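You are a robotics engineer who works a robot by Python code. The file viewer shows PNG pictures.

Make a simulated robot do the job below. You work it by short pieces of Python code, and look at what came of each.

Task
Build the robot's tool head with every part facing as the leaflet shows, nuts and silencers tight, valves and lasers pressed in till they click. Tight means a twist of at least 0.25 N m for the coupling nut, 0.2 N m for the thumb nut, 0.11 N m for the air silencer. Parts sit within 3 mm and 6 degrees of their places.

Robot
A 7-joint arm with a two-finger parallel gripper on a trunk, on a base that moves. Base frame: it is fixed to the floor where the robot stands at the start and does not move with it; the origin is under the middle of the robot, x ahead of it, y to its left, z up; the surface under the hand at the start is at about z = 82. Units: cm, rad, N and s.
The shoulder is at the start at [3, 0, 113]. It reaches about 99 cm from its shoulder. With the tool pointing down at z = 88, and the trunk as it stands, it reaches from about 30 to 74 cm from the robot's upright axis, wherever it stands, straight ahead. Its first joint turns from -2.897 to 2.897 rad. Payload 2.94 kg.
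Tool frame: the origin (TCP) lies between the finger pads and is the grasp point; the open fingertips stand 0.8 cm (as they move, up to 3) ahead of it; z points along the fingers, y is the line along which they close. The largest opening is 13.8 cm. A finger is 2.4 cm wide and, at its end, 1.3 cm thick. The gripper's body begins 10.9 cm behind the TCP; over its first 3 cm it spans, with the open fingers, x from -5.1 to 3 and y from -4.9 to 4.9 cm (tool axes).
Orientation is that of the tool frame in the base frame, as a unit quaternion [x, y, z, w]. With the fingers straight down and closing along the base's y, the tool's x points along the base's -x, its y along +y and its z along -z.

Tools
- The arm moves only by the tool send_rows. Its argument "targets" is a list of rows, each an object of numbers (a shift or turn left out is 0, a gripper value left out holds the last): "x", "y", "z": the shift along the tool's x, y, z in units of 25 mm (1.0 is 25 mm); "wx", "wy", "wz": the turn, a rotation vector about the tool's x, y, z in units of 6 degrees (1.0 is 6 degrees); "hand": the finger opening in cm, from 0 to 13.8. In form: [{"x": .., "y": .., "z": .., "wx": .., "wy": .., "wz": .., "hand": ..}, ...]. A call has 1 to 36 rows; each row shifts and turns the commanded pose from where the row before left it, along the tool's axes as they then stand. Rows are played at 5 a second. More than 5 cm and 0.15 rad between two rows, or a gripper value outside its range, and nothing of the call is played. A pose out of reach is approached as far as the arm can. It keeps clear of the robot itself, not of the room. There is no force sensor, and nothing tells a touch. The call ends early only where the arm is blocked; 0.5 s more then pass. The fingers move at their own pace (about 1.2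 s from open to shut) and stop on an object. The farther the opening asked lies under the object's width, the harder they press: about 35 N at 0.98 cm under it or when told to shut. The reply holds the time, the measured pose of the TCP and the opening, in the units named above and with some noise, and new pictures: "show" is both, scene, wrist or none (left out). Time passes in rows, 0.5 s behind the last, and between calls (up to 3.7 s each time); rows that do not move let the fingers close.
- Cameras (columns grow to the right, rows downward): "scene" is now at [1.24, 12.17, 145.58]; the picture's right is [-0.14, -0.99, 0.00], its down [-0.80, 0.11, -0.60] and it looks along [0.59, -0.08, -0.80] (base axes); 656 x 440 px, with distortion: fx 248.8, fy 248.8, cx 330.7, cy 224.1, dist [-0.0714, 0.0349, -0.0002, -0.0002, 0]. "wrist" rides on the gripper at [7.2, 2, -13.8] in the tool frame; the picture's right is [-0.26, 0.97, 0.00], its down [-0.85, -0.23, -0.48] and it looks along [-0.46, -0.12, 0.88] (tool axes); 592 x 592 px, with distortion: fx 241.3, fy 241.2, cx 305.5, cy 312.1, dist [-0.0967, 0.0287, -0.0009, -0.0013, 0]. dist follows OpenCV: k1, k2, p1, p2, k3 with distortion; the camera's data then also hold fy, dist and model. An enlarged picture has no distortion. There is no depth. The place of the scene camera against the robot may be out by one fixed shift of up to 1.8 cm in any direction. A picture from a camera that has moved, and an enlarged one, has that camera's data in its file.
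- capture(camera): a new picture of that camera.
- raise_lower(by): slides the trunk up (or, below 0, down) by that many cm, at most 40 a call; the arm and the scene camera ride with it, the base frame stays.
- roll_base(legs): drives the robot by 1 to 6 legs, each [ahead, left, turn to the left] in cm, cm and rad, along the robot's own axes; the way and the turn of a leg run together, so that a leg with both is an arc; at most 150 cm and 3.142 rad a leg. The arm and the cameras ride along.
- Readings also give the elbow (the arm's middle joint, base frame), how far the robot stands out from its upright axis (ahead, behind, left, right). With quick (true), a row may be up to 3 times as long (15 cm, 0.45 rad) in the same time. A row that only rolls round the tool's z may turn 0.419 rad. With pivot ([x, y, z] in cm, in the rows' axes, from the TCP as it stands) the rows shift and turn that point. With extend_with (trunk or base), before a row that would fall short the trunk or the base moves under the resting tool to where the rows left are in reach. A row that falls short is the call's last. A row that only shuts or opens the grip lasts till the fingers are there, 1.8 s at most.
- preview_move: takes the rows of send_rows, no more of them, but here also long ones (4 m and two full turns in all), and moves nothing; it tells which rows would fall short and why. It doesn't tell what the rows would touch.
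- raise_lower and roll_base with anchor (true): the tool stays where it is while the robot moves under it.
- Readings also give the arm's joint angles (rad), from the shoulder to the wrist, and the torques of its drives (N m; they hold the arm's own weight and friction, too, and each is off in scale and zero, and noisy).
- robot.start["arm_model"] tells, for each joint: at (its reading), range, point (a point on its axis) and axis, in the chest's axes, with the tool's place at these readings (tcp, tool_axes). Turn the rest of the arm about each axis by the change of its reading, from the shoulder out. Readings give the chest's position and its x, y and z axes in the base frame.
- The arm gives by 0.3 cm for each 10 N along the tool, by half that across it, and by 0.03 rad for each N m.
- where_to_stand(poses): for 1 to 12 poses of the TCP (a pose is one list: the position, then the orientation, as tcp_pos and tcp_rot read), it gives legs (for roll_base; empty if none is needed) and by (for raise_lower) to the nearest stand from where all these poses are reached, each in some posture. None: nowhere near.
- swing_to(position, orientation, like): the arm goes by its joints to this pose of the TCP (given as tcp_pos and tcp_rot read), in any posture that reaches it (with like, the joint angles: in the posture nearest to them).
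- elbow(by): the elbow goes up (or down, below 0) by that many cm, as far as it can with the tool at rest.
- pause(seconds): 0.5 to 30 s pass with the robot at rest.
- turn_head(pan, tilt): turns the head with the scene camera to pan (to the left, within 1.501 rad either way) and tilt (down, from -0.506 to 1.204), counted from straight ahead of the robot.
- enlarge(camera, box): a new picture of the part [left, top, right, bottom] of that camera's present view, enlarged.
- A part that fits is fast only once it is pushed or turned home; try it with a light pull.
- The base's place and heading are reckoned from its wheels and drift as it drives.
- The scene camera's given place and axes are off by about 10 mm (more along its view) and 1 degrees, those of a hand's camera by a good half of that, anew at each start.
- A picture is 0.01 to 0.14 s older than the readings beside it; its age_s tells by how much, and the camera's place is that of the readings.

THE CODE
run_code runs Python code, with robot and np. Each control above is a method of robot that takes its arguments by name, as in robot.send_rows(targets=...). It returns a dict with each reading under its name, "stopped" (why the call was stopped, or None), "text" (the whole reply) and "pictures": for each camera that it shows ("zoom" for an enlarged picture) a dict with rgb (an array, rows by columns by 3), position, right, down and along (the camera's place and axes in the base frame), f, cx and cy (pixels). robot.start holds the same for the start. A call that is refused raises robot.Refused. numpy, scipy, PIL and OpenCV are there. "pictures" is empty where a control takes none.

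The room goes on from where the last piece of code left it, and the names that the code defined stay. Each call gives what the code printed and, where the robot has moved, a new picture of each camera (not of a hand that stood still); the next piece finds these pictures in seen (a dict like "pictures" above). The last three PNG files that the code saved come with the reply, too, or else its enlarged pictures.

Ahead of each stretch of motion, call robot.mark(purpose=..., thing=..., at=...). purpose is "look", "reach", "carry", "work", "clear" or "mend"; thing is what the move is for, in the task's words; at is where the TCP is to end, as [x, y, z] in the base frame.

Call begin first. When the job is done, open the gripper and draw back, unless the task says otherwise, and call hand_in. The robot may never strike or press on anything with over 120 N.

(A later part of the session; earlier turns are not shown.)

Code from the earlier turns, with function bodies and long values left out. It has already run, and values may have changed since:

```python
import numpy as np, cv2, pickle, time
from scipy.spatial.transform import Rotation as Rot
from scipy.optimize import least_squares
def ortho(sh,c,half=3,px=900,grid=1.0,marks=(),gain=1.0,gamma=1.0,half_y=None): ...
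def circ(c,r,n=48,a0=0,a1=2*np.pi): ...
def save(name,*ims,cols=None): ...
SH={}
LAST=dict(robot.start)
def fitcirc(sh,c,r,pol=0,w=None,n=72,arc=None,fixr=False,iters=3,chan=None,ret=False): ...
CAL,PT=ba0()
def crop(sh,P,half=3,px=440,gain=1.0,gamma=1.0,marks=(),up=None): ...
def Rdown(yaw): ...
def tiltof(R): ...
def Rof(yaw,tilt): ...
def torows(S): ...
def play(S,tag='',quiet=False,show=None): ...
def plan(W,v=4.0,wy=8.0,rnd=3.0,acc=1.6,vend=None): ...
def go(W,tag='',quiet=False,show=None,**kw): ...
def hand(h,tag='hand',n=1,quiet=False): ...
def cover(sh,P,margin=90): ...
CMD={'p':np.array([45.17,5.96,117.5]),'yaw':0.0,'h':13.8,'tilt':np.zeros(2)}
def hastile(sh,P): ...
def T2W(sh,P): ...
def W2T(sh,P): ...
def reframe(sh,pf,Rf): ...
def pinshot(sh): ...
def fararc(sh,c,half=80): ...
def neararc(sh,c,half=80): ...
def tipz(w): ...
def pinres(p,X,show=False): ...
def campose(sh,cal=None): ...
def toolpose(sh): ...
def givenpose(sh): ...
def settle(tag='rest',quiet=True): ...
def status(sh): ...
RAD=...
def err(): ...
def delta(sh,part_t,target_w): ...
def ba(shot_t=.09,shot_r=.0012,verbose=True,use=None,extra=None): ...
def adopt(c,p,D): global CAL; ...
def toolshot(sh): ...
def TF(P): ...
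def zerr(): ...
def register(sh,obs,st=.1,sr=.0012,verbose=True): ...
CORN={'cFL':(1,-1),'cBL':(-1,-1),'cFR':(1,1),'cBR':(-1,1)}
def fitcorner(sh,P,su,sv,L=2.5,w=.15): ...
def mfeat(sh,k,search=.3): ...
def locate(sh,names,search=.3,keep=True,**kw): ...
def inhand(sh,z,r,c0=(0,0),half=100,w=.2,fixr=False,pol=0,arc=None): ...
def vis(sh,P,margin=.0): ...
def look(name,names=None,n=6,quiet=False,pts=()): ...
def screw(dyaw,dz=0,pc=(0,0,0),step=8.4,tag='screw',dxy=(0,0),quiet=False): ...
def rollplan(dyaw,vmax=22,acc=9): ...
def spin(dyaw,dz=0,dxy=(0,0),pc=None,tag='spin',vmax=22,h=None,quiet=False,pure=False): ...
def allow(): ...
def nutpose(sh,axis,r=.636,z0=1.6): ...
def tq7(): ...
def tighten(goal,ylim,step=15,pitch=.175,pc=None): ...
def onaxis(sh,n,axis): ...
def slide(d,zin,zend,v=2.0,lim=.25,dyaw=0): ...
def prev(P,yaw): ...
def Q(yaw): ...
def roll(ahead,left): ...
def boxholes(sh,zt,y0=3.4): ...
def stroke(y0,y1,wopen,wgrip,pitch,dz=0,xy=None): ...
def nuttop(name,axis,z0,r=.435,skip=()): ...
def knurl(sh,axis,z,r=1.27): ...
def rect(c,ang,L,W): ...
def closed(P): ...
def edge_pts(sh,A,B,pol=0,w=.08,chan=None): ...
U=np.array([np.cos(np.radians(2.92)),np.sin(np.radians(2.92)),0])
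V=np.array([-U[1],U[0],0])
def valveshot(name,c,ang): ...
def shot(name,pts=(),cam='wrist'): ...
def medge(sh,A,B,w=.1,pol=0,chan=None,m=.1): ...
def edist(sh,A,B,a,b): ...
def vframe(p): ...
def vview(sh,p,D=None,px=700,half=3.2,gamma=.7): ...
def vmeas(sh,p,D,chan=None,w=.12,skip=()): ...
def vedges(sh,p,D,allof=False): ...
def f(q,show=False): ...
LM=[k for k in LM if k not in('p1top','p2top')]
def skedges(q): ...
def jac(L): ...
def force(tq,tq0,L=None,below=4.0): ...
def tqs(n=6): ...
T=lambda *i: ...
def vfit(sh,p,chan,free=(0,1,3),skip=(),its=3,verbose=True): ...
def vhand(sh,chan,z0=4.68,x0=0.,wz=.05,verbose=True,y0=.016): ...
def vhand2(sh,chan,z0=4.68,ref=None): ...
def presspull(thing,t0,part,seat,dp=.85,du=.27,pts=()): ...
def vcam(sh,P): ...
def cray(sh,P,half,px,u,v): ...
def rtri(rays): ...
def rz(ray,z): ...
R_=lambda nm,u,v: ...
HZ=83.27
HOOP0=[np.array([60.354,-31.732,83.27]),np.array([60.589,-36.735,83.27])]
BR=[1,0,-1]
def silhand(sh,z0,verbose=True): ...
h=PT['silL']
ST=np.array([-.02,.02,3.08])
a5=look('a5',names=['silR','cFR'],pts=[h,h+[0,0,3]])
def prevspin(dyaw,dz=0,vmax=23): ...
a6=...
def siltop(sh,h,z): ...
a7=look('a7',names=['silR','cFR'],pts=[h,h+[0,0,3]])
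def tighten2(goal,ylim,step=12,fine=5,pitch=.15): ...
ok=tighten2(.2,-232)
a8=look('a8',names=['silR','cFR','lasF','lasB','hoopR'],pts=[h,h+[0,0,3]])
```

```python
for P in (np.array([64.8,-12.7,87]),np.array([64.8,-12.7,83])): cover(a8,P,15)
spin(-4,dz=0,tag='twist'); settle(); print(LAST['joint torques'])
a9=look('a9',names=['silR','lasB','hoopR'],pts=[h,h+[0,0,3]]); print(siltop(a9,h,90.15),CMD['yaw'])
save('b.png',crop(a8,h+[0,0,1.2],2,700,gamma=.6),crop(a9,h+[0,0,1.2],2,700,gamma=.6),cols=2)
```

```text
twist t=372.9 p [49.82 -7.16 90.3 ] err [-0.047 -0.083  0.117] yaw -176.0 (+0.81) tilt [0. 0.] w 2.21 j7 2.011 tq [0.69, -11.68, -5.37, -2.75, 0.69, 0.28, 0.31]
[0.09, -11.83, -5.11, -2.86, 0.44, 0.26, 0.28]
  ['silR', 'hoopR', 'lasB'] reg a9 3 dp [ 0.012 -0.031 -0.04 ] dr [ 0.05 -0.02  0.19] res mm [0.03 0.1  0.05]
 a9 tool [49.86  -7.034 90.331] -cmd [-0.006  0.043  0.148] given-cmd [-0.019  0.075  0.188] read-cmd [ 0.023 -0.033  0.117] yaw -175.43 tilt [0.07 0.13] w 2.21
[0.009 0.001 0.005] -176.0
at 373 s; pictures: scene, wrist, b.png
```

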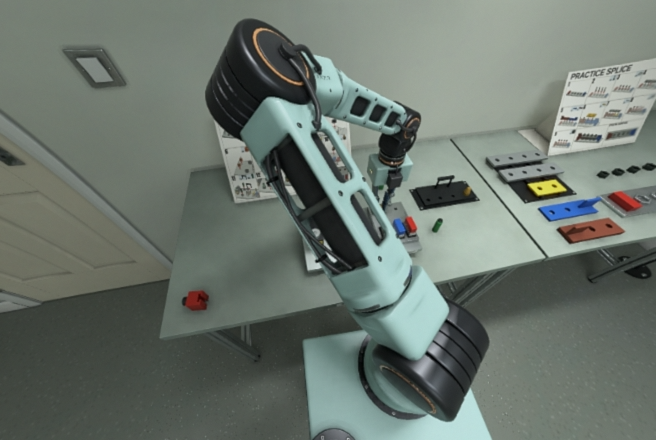

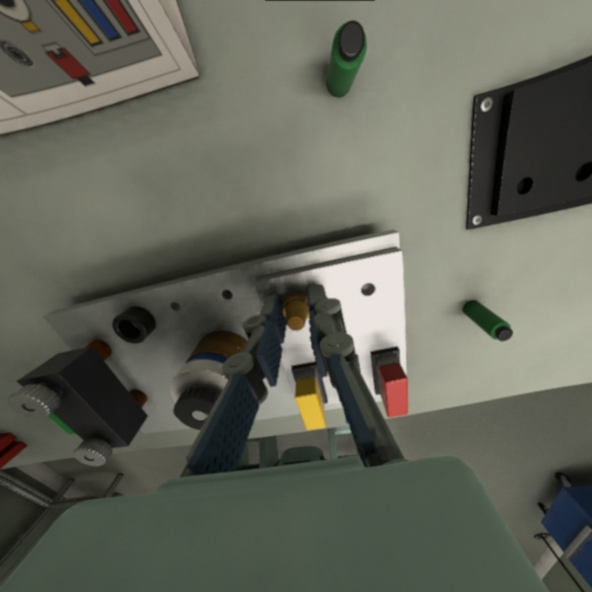

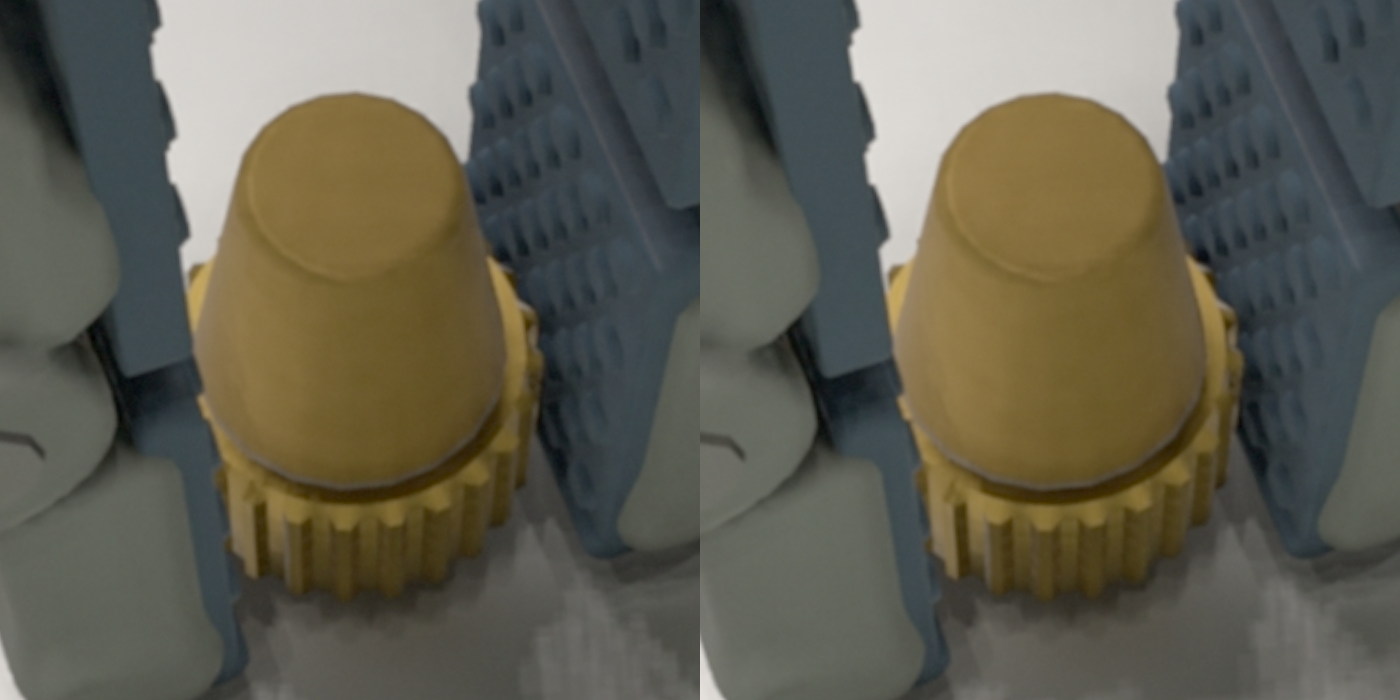

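```python
robot.mark(purpose='clear',thing='air silencer',at=[49.85,-7.05,94])
hand(3.3,'open')
LM=[k for k in LM if k!='silL']+['hh0','hh1']
robot.mark(purpose='reach',thing='air silencer',at=[56.03,-41.45,86.4])
s=np.array([56.03,-41.45,86.23]); p0=CMD['p'].copy()
S=plan([dict(z=93.3,v=2.0,r=.6),dict(p=[p0[0]+.3,p0[1]-1.5,94.4],yaw=-168),dict(p=[s[0]-.3,s[1]+1.5,93.0],yaw=-22),dict(p=[s[0],s[1]-.08,91.6],yaw=-15,v=2,r=1),dict(z=89.2,v=1.5)])
print(len(S)); pr=robot.preview_move(targets=torows(S))['text'][:300]; print(pr)
if pr.startswith('every'):
    play(S,'over silencer'); settle()
    a10=look('a10',names=['hh0','hh1'],pts=[s,s-[0,0,2],HOOP0[0]+[0,0,4.5],HOOP0[1]+[0,0,4.5],HOOP0[0],HOOP0[1]])
    c1,r1,e1=fitcirc(a10,s-[0,0,.04],.61,0,w=.2,arc=fararc(a10,s,85),chan=BR,fixr=True); print(c1,e1)
    save('b.png',crop(a10,s-[0,0,1.2],3,700,gamma=.6,marks=[circ(c1,.61),circ(c1-[0,0,2.92],1.1)]))
```

```text
open t=374.0 p [49.83 -7.16 90.34] err [-0.037 -0.083  0.157] yaw -176.0 (+0.36) tilt [0.11 0.  ] w 3.23 j7 2.019 tq [0.48, -12.08, -4.86, -3.04, 0.25, 0.2, 0.1]
26
every row is in reach
over silencer t=379.7 p [ 56.1  -41.32  89.13] err [ 0.07  0.21 -0.07] yaw -15.0 (+0.41) tilt [-0.11  0.01] w 3.23 j7 -0.726 tq [0.13, -21.97, -2.89, -6.02, 0.12, 0.02, 0.06]
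  ['hh1', 'hh0'] reg a10 2 dp [-0.095  0.169  0.029] dr [0.01 0.   0.02] res mm [0.03 0.04]
 a10 tool [ 56.195 -41.362  89.211] -cmd [0.165 0.168 0.011] given-cmd [ 0.26  -0.001 -0.018] read-cmd [ 0.15  0.25 -0.06] yaw -14.76 tilt [ 0.11 -0.05] w 3.23
[ 56.    -41.467  86.19 ] 0.0017310188594359954
at 380 s; pictures: scene, wrist, b.png
```

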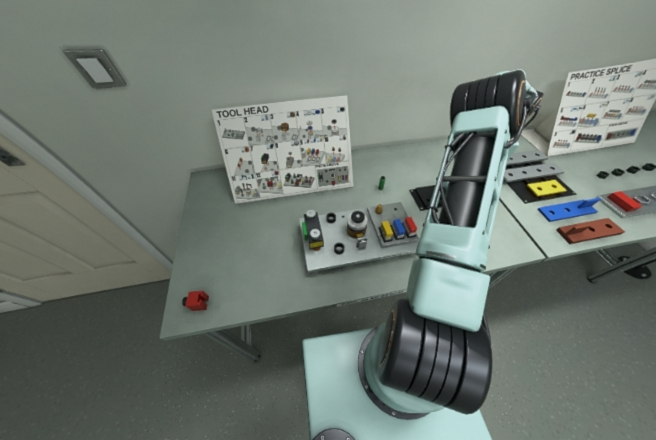

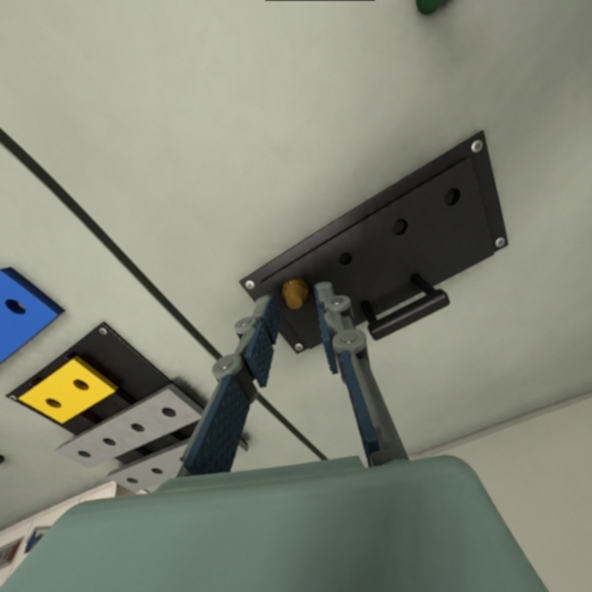

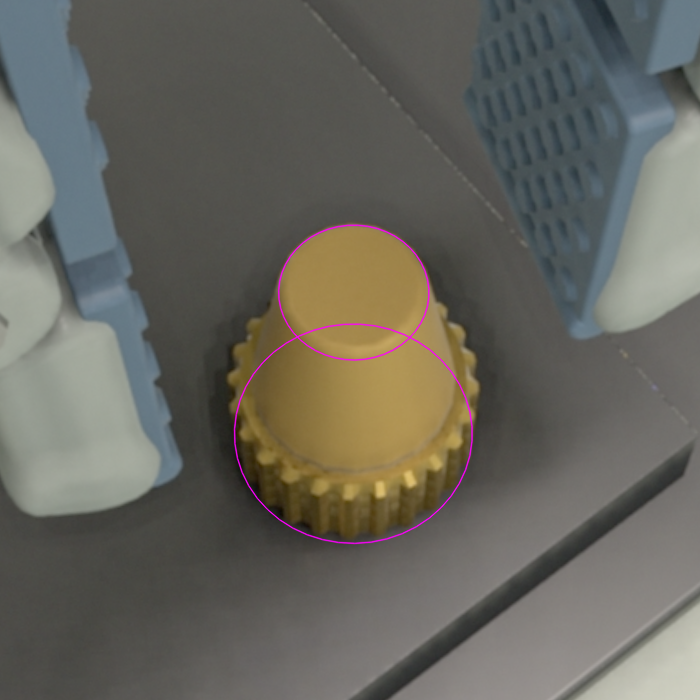

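```python
zt=HZ+.22+tipz(2.2); k=np.array([c1[0],c1[1],zt-2.4]); d=k-T2W(a10,[0,.016,2.4]); print(d)
go([dict(p=CMD['p']+d*[1,1,.4],v=1.6,r=.5),dict(z=CMD['p'][2]+d[2],v=1.0)],'at silencer')
hand(1.15,'grip')
a11=look('a11',names=['hh0','hh1'],pts=[s,s-[0,0,2],HOOP0[0]+[0,0,4.5],HOOP0[1]+[0,0,4.5],HOOP0[0],HOOP0[1]])
zb=toolpose(a11)[0][2]-HZ; print(zb); a,b=silhand(a11,zb)
save('b.png',crop(a11,s-[0,0,1.2],3,700,gamma=.6))
```

```text
[-0.204 -0.119 -2.83 ]
at silencer t=381.0 p [ 55.97 -41.51  86.46] err [0.144 0.139 0.09 ] yaw -15.0 (+0.30) tilt [-0.1   0.13] w 3.23 j7 -0.735 tq [-0.24, -22.41, -3.26, -5.77, 0.11, 0.06, 0.09]
grip t=381.8 p [ 55.98 -41.5   86.49] err [0.154 0.149 0.12 ] yaw -15.0 (+0.30) tilt [0.01 0.11] w 2.09 j7 -0.735 tq [0.38, -21.95, -3.03, -5.84, 0.04, 0.1, 0.03]
  ['hh1', 'hh0'] reg a11 2 dp [0.073 0.017 0.002] dr [-0.01 -0.    0.01] res mm [0.03 0.03]
 a11 tool [ 56.001 -41.546  86.454] -cmd [0.175 0.102 0.083] given-cmd [0.102 0.086 0.081] read-cmd [0.224 0.199 0.12 ] yaw -14.72 tilt [0.01 0.06] w 2.09
3.1835371997248245
 top [-0.006  0.017  0.264] 0.0022 foot [-0.001 -0.017  1.984] 0.0092
at 382 s; pictures: scene, wrist, b.png
```

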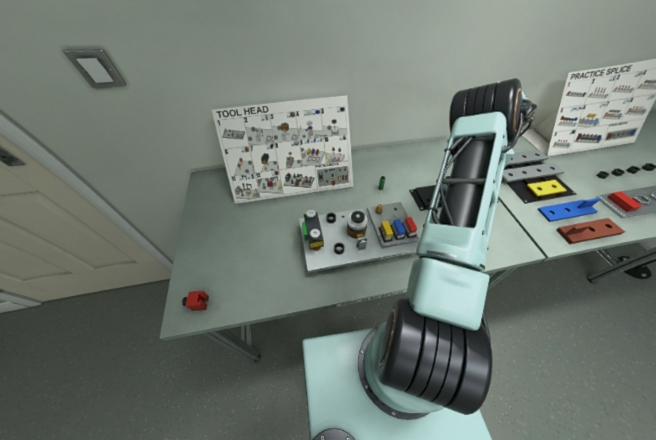

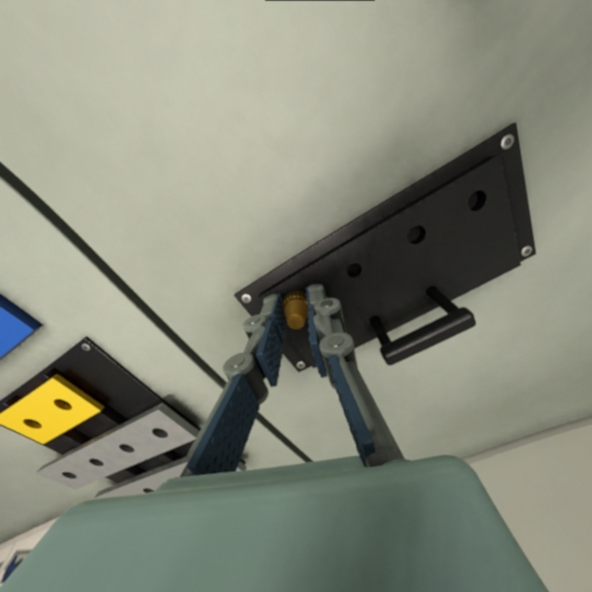

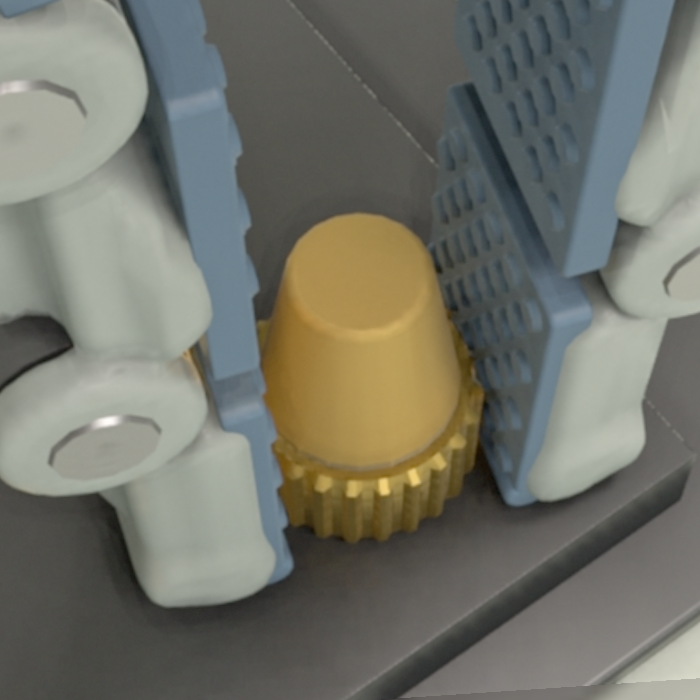

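```python
print(CORN)
g=lambda u,v,z:np.array([*(PT['cFR'][:2]+U[:2]*u+V[:2]*v),z])
ims=[]
for nm in ('a3','m3','v19','a8'):
    sh=SH[nm]
    for P in (g(17.0,.8,87.23),g(2.1,.8,87.23)):
        print(nm,hastile(sh,P)); ims.append(ortho(sh,P,2,440,gamma=.7))
save('a.png',*ims,cols=4)
```

```text
{'cFL': (1, -1), 'cBL': (-1, -1), 'cFR': (1, 1), 'cBR': (-1, 1)}
a3 True
a3 True
m3 True
m3 True
v19 True
v19 True
a8 True
a8 False
at 382 s; pictures: a.png
```

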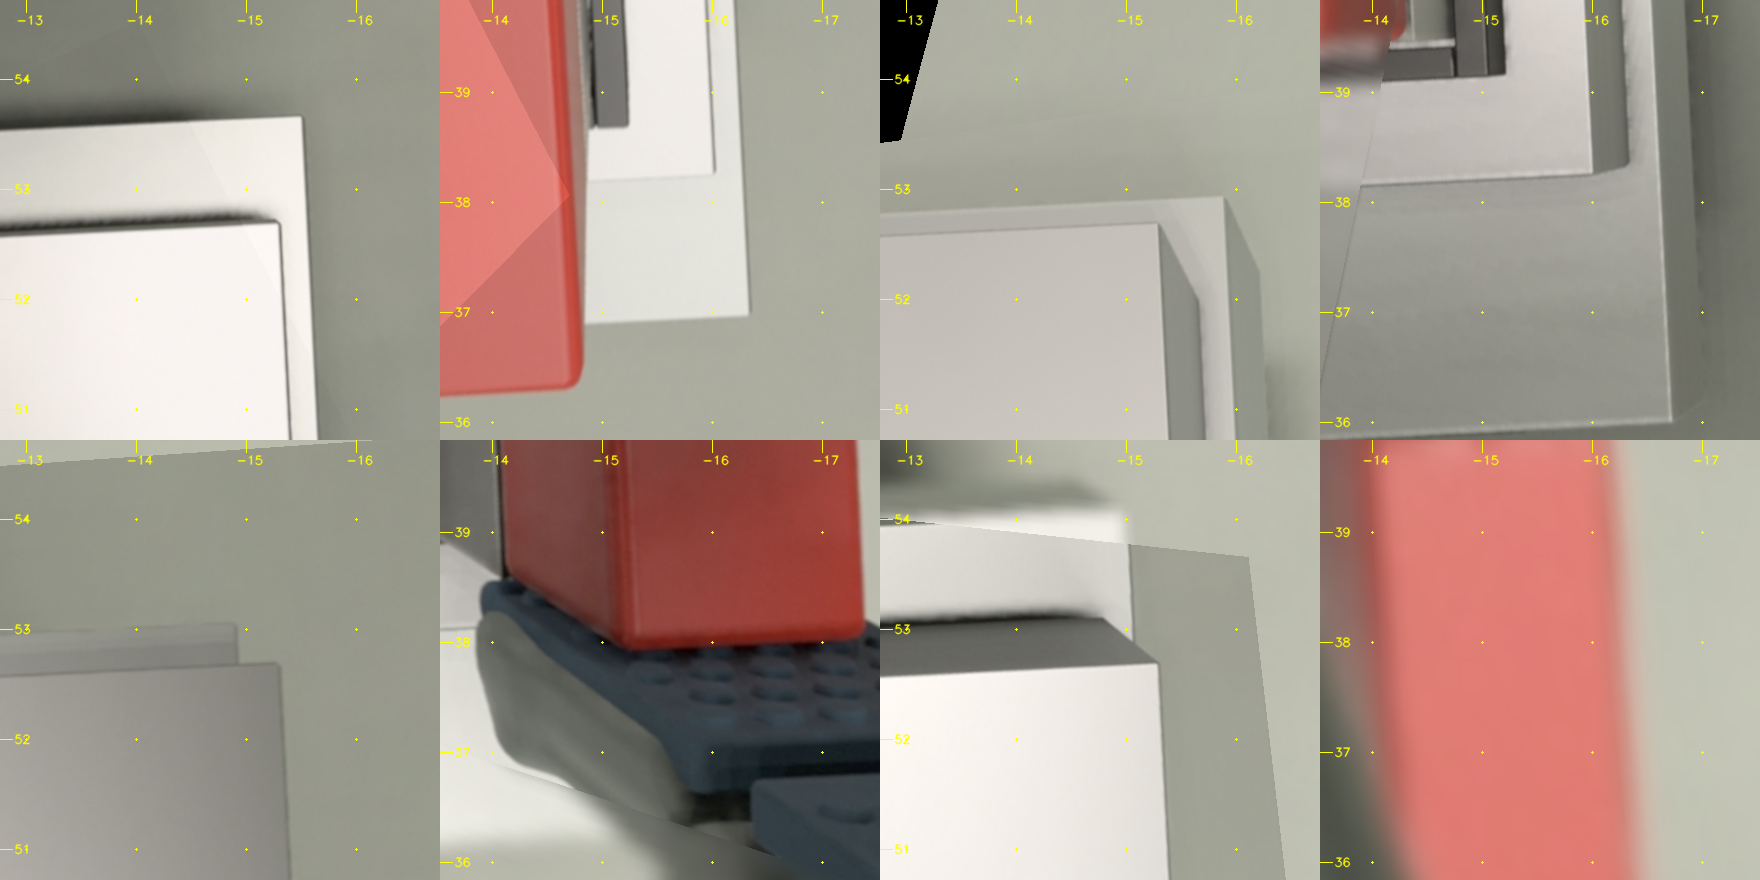

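```python
R1=[];R2=[]
for nm in ('a3','m3','v19','a8'):
    c,e=fitcorner(SH[nm],np.array([52.7,-15.29,87.23]),-1,1,L=2,w=.1); print(nm,c,round(e,4)); R1.append(c)
for nm in ('a3','m3'):
    c,e=fitcorner(SH[nm],np.array([53.71,-15.52,85.85]),-1,1,L=2,w=.15); print(nm,c,round(e,4)); R2.append(c)
PT['mBR']=np.median(R1,0); CORN['mBR']=(-1,1); RAD['mBR']=(0,0,'corner'); PT['cBR']=np.mean(R2,0); RAD['cBR']=(0,0,'corner')
LM+=['mBR','cBR']
ST=np.array([0,.016,3.18]); h=PT['silR']
robot.mark(purpose='carry',thing='air silencer',at=[50.08,-12.64,90.85])
yw=142; off=np.array([.05,.05,.12]); t=h+[0,0,ST[2]+1.05]-Rdown(yw)@[ST[0],ST[1],0]-off
p0=CMD['p'].copy()
S=plan([dict(z=88.2,v=1.3,r=.5),dict(p=[p0[0]-.4,p0[1]+1.5,92.5],yaw=-6),dict(p=[t[0]+.3,t[1]-1.5,94.3],yaw=yw-6),dict(p=[t[0],t[1],93.2],yaw=yw,v=1.6,r=1),dict(z=t[2],v=1.1)])
pr=robot.preview_move(targets=torows(S))['text'][:400]; print(len(S),pr)
if pr.startswith('every'):
    play(S,'over hole'); settle(); t0=T(-1,-2); print(allow())
    NM=['mBR','cBR','cFR','hh0']
    a12=look('a12',names=NM,pts=[h,h+[0,0,3]])
    a,b=silhand(a12,ST[2]); print(delta(a12,ST,h))
    save('a.png',*a12['ims'],cols=6); save('b.png',crop(a12,h+[0,0,2],3,800,gamma=.6,marks=[circ(h,.55)]))
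```

```text
a3 [ 52.686 -15.288  87.23 ] 0.0003
m3 [ 52.682 -15.286  87.23 ] 0.0004
v19 [ 52.681 -15.319  87.23 ] 0.0012
a8 [ 52.686 -15.283  87.23 ] 0.0005
a3 [ 53.71  -15.534  85.85 ] 0.0007
m3 [ 53.704 -15.534  85.85 ] 0.0008
26 every row is in reach
over hole t=387.5 p [ 49.94 -12.65  91.42] err [-0.096  0.032  0.084] yaw 142.0 (+0.33) tilt [ 0. -0.] w 2.09 j7 -2.829 tq [0.4, -14.95, 0.43, -5.27, 0.11, 0.1, 0.01]
joints allow a turn about the tool's z of: [6.283, -1.047]
  ['mBR', 'cBR', 'cFR', 'hh0'] reg a12 4 dp [-0.093  0.145  0.028] dr [0.04 0.03 0.12] res mm [0.02 0.04 0.03 0.06]
 a12 tool [ 50.045 -12.653  91.48 ] -cmd [0.01  0.029 0.143] given-cmd [ 0.103 -0.116  0.115] read-cmd [-0.026  0.062  0.084] yaw 142.31 tilt [0.07 0.26] w 2.09
 top [0.007 0.021 0.26 ] 0.004 foot [0.026 0.023 1.98 ] 0.0023
[ 0.037  0.007 -1.073]
at 388 s; pictures: scene, wrist, a.png, b.png
```

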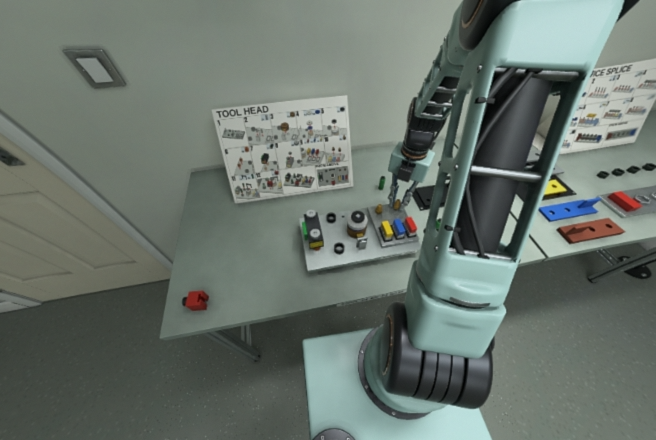

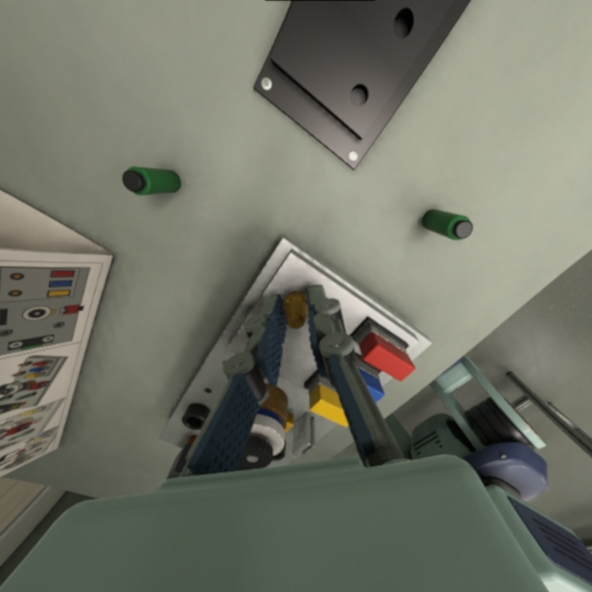

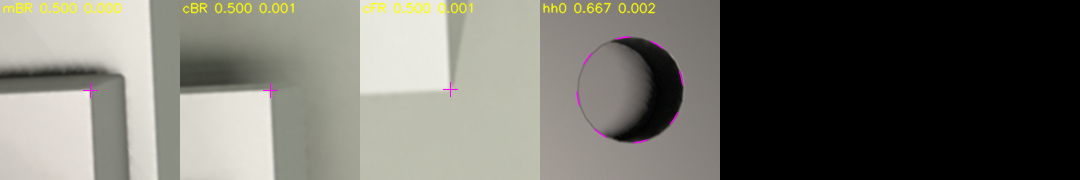

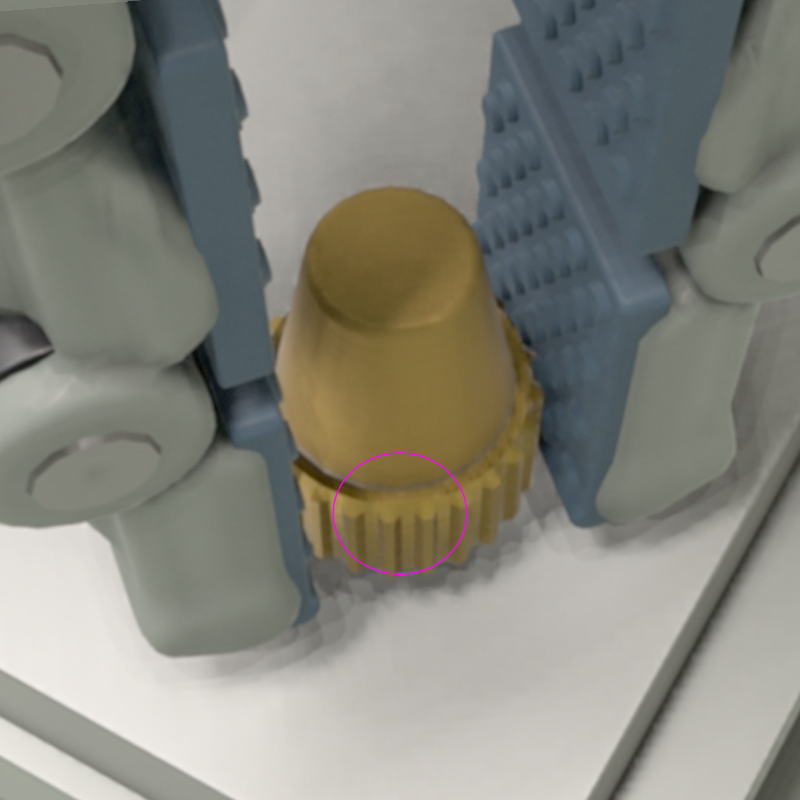

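```python
for P in (np.array([44.2,-25.3,87]),np.array([44.2,-25.3,83]),np.array([64.8,-12.7,87]),np.array([64.8,-12.7,83])): cover(a12,P,15)
ST=np.array([.008,.02,3.18]); d=delta(a12,ST,h); print(d); p0=CMD['p'].copy()
go([dict(p=p0+[d[0],d[1],-.15],v=.45,r=.05),dict(z=p0[2]+d[2]+.26,v=.45)],'to thread'); settle()
a13=look('a13',names=NM,pts=[h,h+[0,0,3]]); d=delta(a13,ST,h); print(d,force(T(-1,-2),t0)[0],siltop(a13,h,90.6))
for dy in (-365,-375,-385): print(dy,prevspin(dy))
save('b.png',crop(a13,h+[0,0,1.5],3,600,gamma=.6))
```

```text
[ 0.033  0.015 -1.073]
to thread t=388.6 p [ 49.94 -12.63  90.8 ] err [-0.128  0.037  0.277] yaw 142.0 (+0.30) tilt [-0.11  0.04] w 2.09 j7 -2.824 tq [0.08, -13.75, 1.26, -4.68, 0.36, -0.2, 0.05]
  ['mBR', 'cBR', 'cFR', 'hh0'] reg a13 4 dp [-0.017  0.05  -0.065] dr [0.04 0.03 0.07] res mm [0.02 0.02 0.02 0.05]
 a13 tool [ 50.091 -12.629  90.839] -cmd [0.022 0.038 0.316] given-cmd [ 0.039 -0.012  0.381] read-cmd [-0.058  0.087  0.277] yaw 142.31 tilt [-0.04  0.11] w 2.09
[-0.006 -0.001 -0.433] [ 1.3  0.9 -3.4] [0.418 0.002 0.004]
-365 every row is in reach
-375 every row is in reach
-385 every row is in reach
at 389 s; pictures: scene, wrist, b.png
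```

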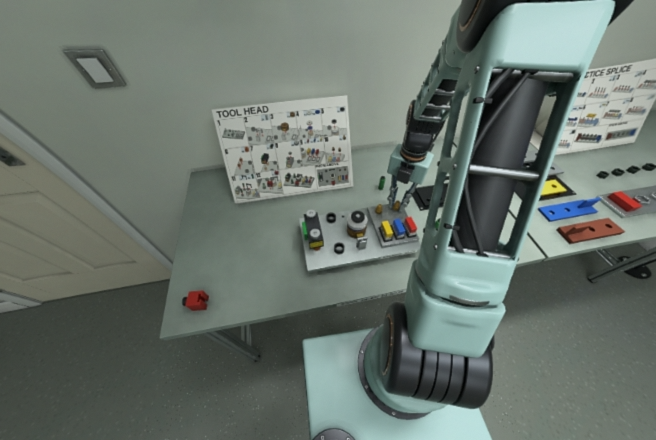

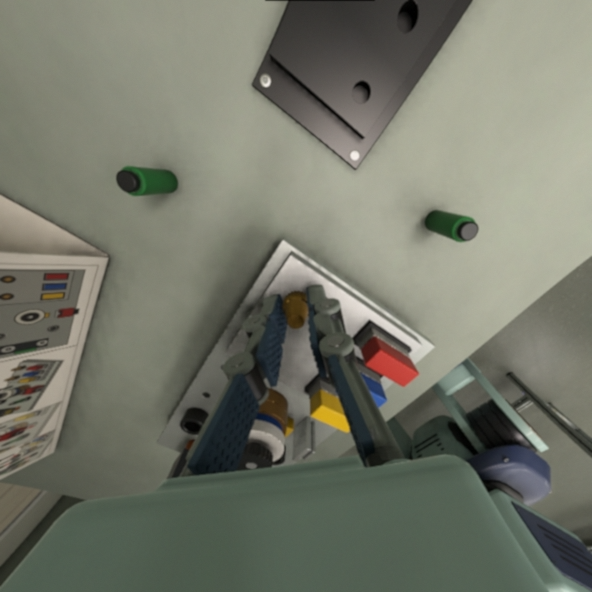

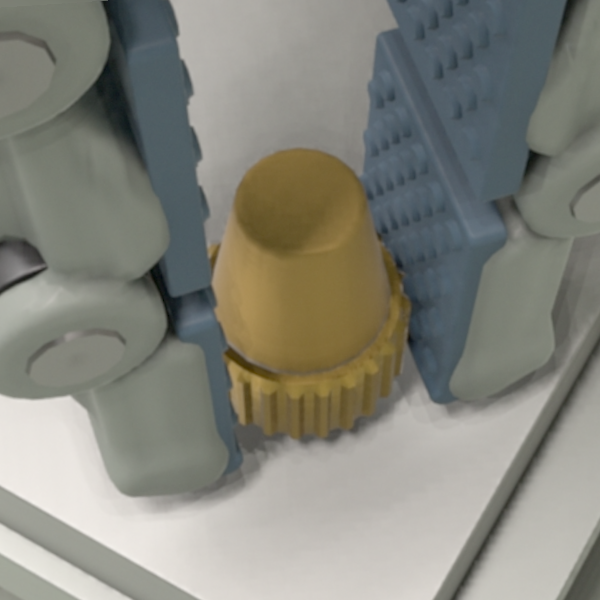

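```python
robot.mark(purpose='work',thing='air silencer',at=[50.08,-12.64,90.4])
spin(-372,dz=-.11,tag='screw',vmax=23); settle()
a14=look('a14',names=NM,pts=[h,h+[0,0,3]]); print(delta(a14,ST,h),siltop(a14,h,90.45),allow())
save('b.png',crop(a14,h+[0,0,1.5],3,600,gamma=.6))
```

```text
screw t=393.2 p [ 50.02 -12.69  90.74] err [-0.048 -0.023  0.327] yaw -230.0 (-0.16) tilt [ 0.1  -0.05] w 2.09 j7 2.798 tq [-0.03, -12.89, -5.44, -2.28, 0.53, 0.22, 0.0]
  ['mBR', 'cBR', 'cFR', 'hh0'] reg a14 4 dp [-0.015  0.097  0.051] dr [0.03 0.03 0.03] res mm [0.06 0.03 0.04 0.08]
 a14 tool [ 50.076 -12.622  90.701] -cmd [0.008 0.045 0.288] given-cmd [ 0.023 -0.052  0.237] read-cmd [0.022 0.027 0.327] yaw 129.77 tilt [0.21 0.  ] w 2.09
[-0.002 -0.003 -0.295] [0.285 0.004 0.003] joints allow a turn about the tool's z of: [0.175, -6.283]
at 394 s; pictures: scene, wrist, b.png
```

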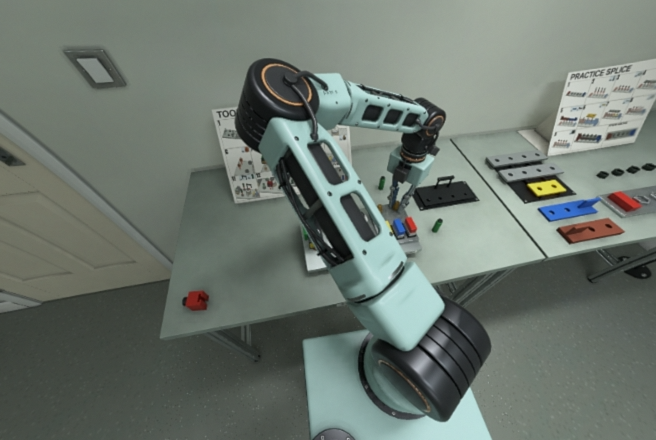

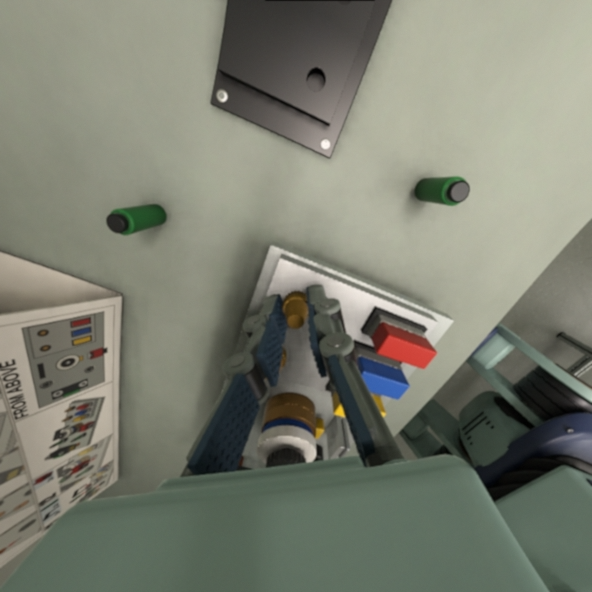

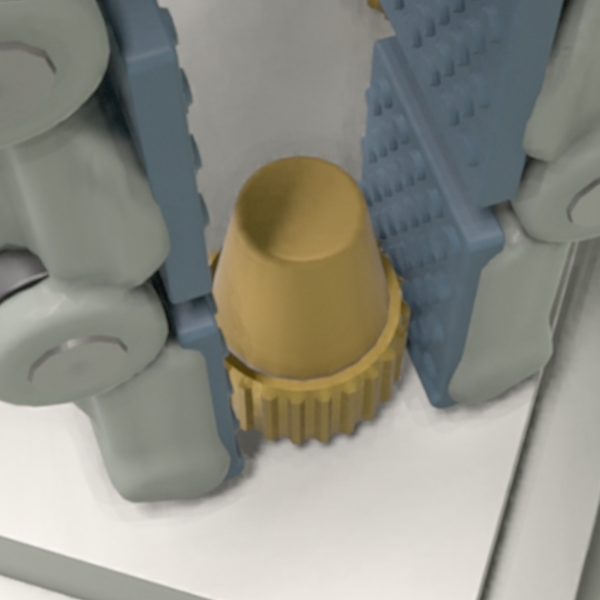

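```python
stroke(142,-230,3.3,1.15,.145,dz=.07)
print(LAST['joint torques'])
if tq7()<.16:
    stroke(142,-158,3.3,1.15,.145,dz=.0)
    ok=tighten2(.215,-232,step=10,fine=6); settle(); print(ok,LAST['joint torques'])
a15=look('a15',names=NM,pts=[h,h+[0,0,3]]); print(delta(a15,ST,h),siltop(a15,h,90.15),allow())
save('b.png',crop(a15,h+[0,0,1.5],3,700,gamma=.6))
```

```text
screw t=402.9 p [ 49.97 -12.68  90.36] err [-0.098 -0.013  0.027] yaw -230.0 (+0.10) tilt [ 0.36 -0.04] w 2.2 j7 2.793 tq [-1.33, -13.42, -5.86, -3.49, 0.7, 0.94, 0.09]
[-1.33, -13.42, -5.86, -3.49, 0.7, 0.94, 0.09]
screw t=411.5 p [ 49.97 -12.72  90.2 ] err [-0.098 -0.053 -0.012] yaw -158.0 (+0.15) tilt [0.07 0.25] w 2.22 j7 1.637 tq [-1.37, -13.52, -4.3, -4.66, 1.18, 0.59, 0.19]
tighten t=412.1 p [ 49.97 -12.71  90.2 ] err [-0.098 -0.043 -0.01 ] yaw -164.0 (+0.10) tilt [0. 0.] w 2.22 j7 1.728 tq [-1.52, -13.43, -4.78, -4.42, 1.06, 0.71, 0.13]
tighten t=412.8 p [ 49.97 -12.71  90.2 ] err [-0.098 -0.043 -0.006] yaw -174.0 (+0.54) tilt [0.11 0.01] w 2.22 j7 1.881 tq [-1.29, -13.2, -4.92, -4.48, 1.11, 0.9, 0.25]
tighten t=413.3 p [ 49.97 -12.7   90.2 ] err [-0.098 -0.033 -0.003] yaw -180.0 (+0.34) tilt [ 0.   -0.11] w 2.22 j7 1.983 tq [-1.76, -14.12, -5.43, -4.68, 1.2, 0.9, 0.25]
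tighten t=413.8 p [ 49.97 -12.7   90.2 ] err [-0.098 -0.033 -0.001] yaw -186.0 (+0.38) tilt [0.01 0.11] w 2.22 j7 2.077 tq [-1.73, -14.41, -5.99, -4.53, 1.29, 0.73, 0.28]
True [-1.41, -14.66, -5.79, -4.53, 1.19, 0.75, 0.27]
  ['mBR', 'cBR', 'hh0'] reg a15 3 dp [-0.129  0.111 -0.112] dr [ 0.03 -0.01  0.07] res mm [0.01 0.03 0.04]
 a15 tool [ 50.046 -12.628  90.296] -cmd [-0.022  0.039  0.096] given-cmd [ 0.107 -0.072  0.207] read-cmd [-0.028  0.017 -0.001] yaw 174.32 tilt [0.02 0.09] w 2.22
[ 0.023 -0.001  0.11 ] [-0.001  0.     0.005] joints allow a turn about the tool's z of: [1.047, -6.283]
at 414 s; pictures: scene, wrist, b.png
```

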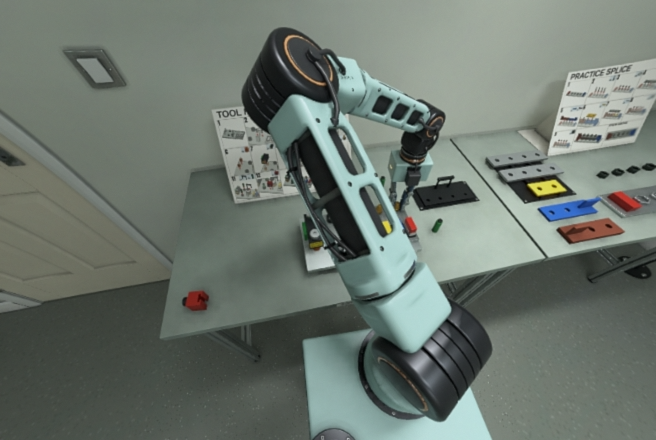

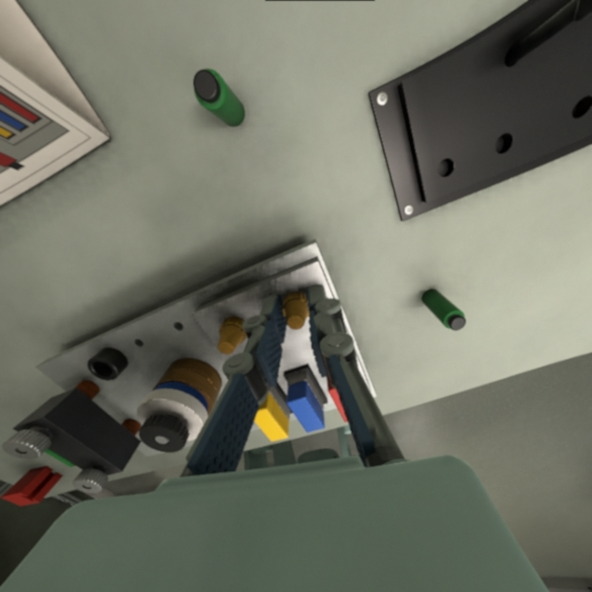

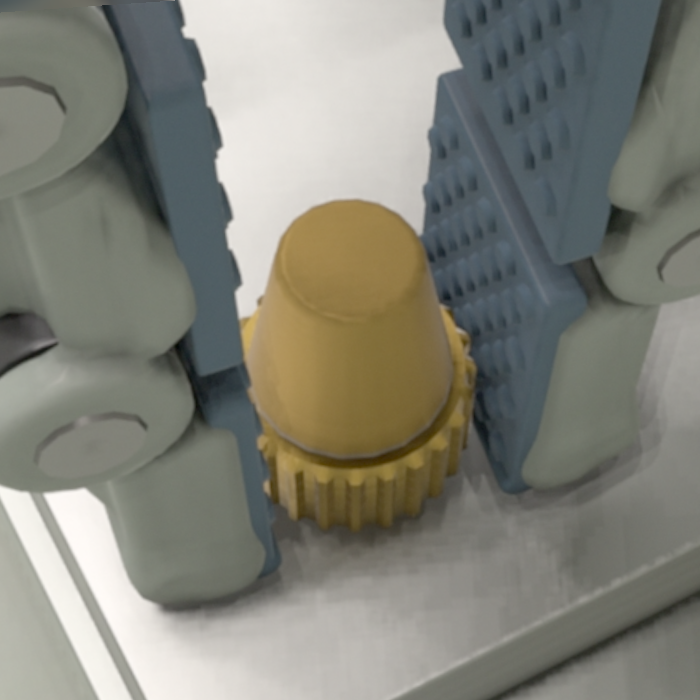

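```python
for P in (np.array([44.2,-25.3,87]),np.array([44.2,-25.3,83]),np.array([64.8,-12.7,87]),np.array([64.8,-12.7,83])): cover(a15,P,15)
HC=np.array([60.47,-34.23,86.])
ims=[]
for nm in ('a10','a11','m3','v19','b4','w2'):
    ims.append(crop(SH[nm],HC,4.5,590,gamma=.5)); print(nm,np.round(campose(SH[nm])[0],1))
save('a.png',*ims,cols=3)
```

```text
a10 [ 49.2 -36.6 103.2]
a11 [ 49.  -36.8 100.4]
m3 [ 39.7 -21.8 110.9]
v19 [ 43.8  -5.9 106.9]
b4 [ 36.8   3.3 103.9]
w2 [ 48.9  -5.7 113.4]
at 414 s; pictures: a.png
```

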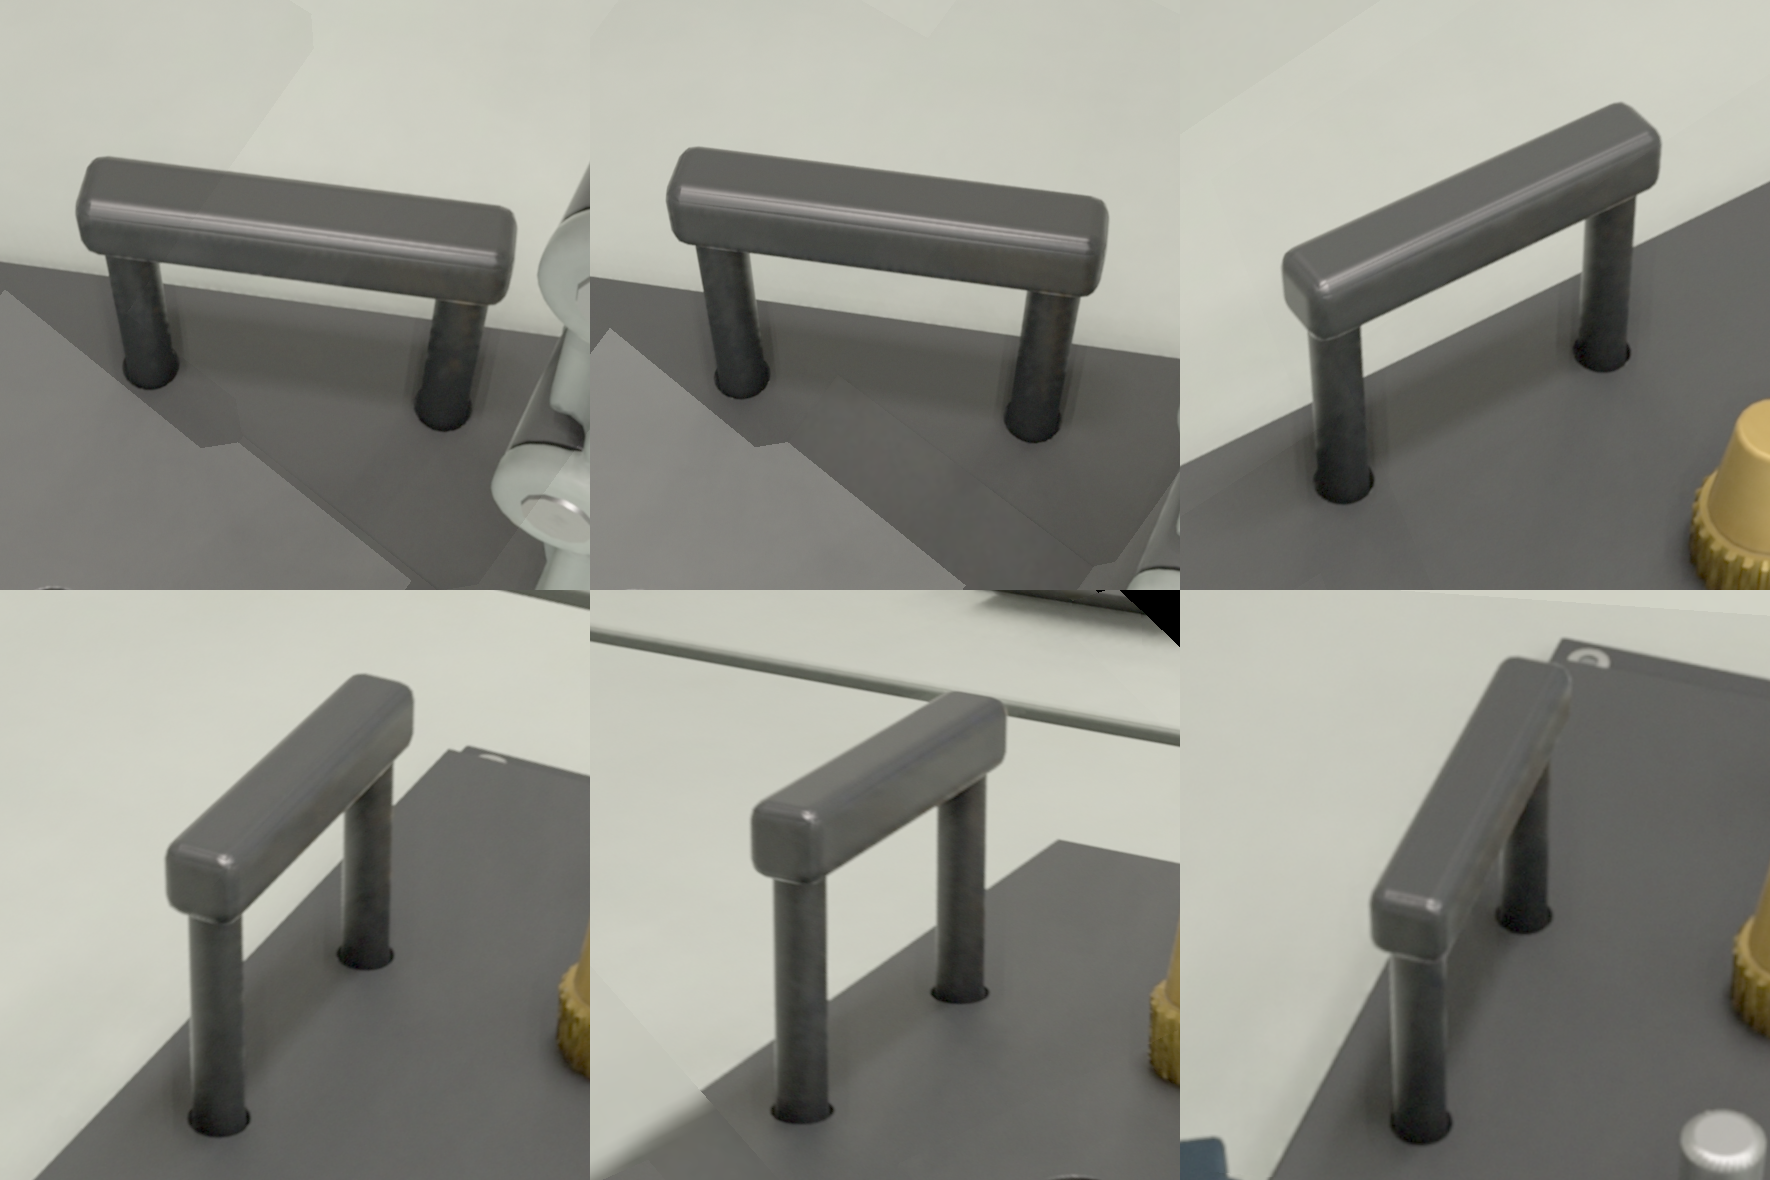

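```python
def sil(c,A,B,r,out):
    t=(B-A)/np.linalg.norm(B-A); v=(A-c)-((A-c)@t)*t; D=np.linalg.norm(v); v/=D; n=np.cross(t,v)
    if n@out<0: n=-n
    m=n*np.sqrt(1-(r/D)**2)-v*r/D; return A+r*m,B+r*m
def boxsil(c,o,R,hs,rc,allof=False,pre='b',trim=.1):
    cp=(c-o)@R; E={}
    for a in range(3):
        b,d=[i for i in range(3) if i!=a]
        for s1 in (-1,1):
            for s2 in (-1,1):
                if allof or (s1*cp[b]>hs[b])!=(s2*cp[d]>hs[d]):
                    q=np.zeros(3); q[b]=s1*(hs[b]-rc); q[d]=s2*(hs[d]-rc); e=np.zeros(3); e[a]=hs[a]-rc-trim
                    out=np.zeros(3); out[b]=s1; out[d]=s2
                    E[pre,a,s1,s2]=sil(c,o+R@(q-e),o+R@(q+e),rc,R@out)
    return E
def hoopR(p): return Rot.from_euler('z',p[3],degrees=True).as_matrix()@Rot.from_euler('xy',[p[4],p[5]],degrees=True).as_matrix()
HD=dict(L=6.0,W=1.0,H=1.0,rc=.18,r=.4,leg=3.6)
def hoopE(sh,p,D=None,allof=False,legs=None):
    """p: centre of the bar's top face, yaw of its long axis, two tilts"""
    D=D or HD; c,_=campose(sh); R=hoopR(p); o=np.array(p[:3])-R[:,2]*D['H']/2
    E=boxsil(c,o,R,[D['L']/2,D['W']/2,D['H']/2],D['rc'],allof)
    for sg in (-1,1):
        a,b=legs or (1.5,D['leg']); A=o+R@[sg*2.5,0,-.5-a]; B=o+R@[sg*2.5,0,-.5-b]; n=np.cross(A-c,[0,0,1])
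        for sd in (-1,1): E['leg',sg,sd]=sil(c,A,B,D['r'],n*sd)
    return E
def dash(E,n=10): return [np.linspace(a,b,n)[i:i+2] for a,b in E.values() for i in range(0,n,2)]
def mfit(views,model,x0,its=3,w0=.2,w=.08,skip={},prior=None,chan=None,maxres=.012,verbose=True):
    x=np.array(x0,float)
    for it in range(its):
        M=[]
        for sh in views:
            for k,(A,B) in model(sh,x,False).items():
                if k in skip.get(sh['name'],()) or not(hastile(sh,A) and hastile(sh,B)): continue
                a,b,res=medge(sh,A,B,w0 if it==0 else w,0,chan)
                if res<maxres: M.append((sh,k,a,b))
        def f(x):
            Es={sh['name']:model(sh,x,True) for sh in views}
            return np.concatenate([edist(sh,*Es[sh['name']][k],a,b) for sh,k,a,b in M]+[(x-x0)*(prior if prior is not None else .002)])
        s=least_squares(f,x,loss='cauchy',f_scale=.02); x=s.x
    if verbose:
        print(np.round(x,3))
        for sh in views: print(' ',sh['name'],{'.'.join(map(str,k)):np.round(s.fun[2*i:2*i+2],2).tolist() for i,(s2,k,a,b) in enumerate(M) if s2 is sh})
    return x
hm=lambda sh,x,al:hoopE(sh,x[:6],dict(L=x[6],W=x[7],H=x[8],rc=.18,r=x[9],leg=3.0),al,legs=(.9,2.2))
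VW=[SH[n] for n in ('a10','a11','m3','v19','b4','w2')]
x=np.array([60.47,-34.23,88.2,92.7,0,0,6.0,1.0,1.0,.4])
save('a.png',*[crop(sh,HC,4.5,590,gamma=.5,marks=dash(hm(sh,x,False))) for sh in VW],cols=3)
```

```text
at 414 s; pictures: a.png
```

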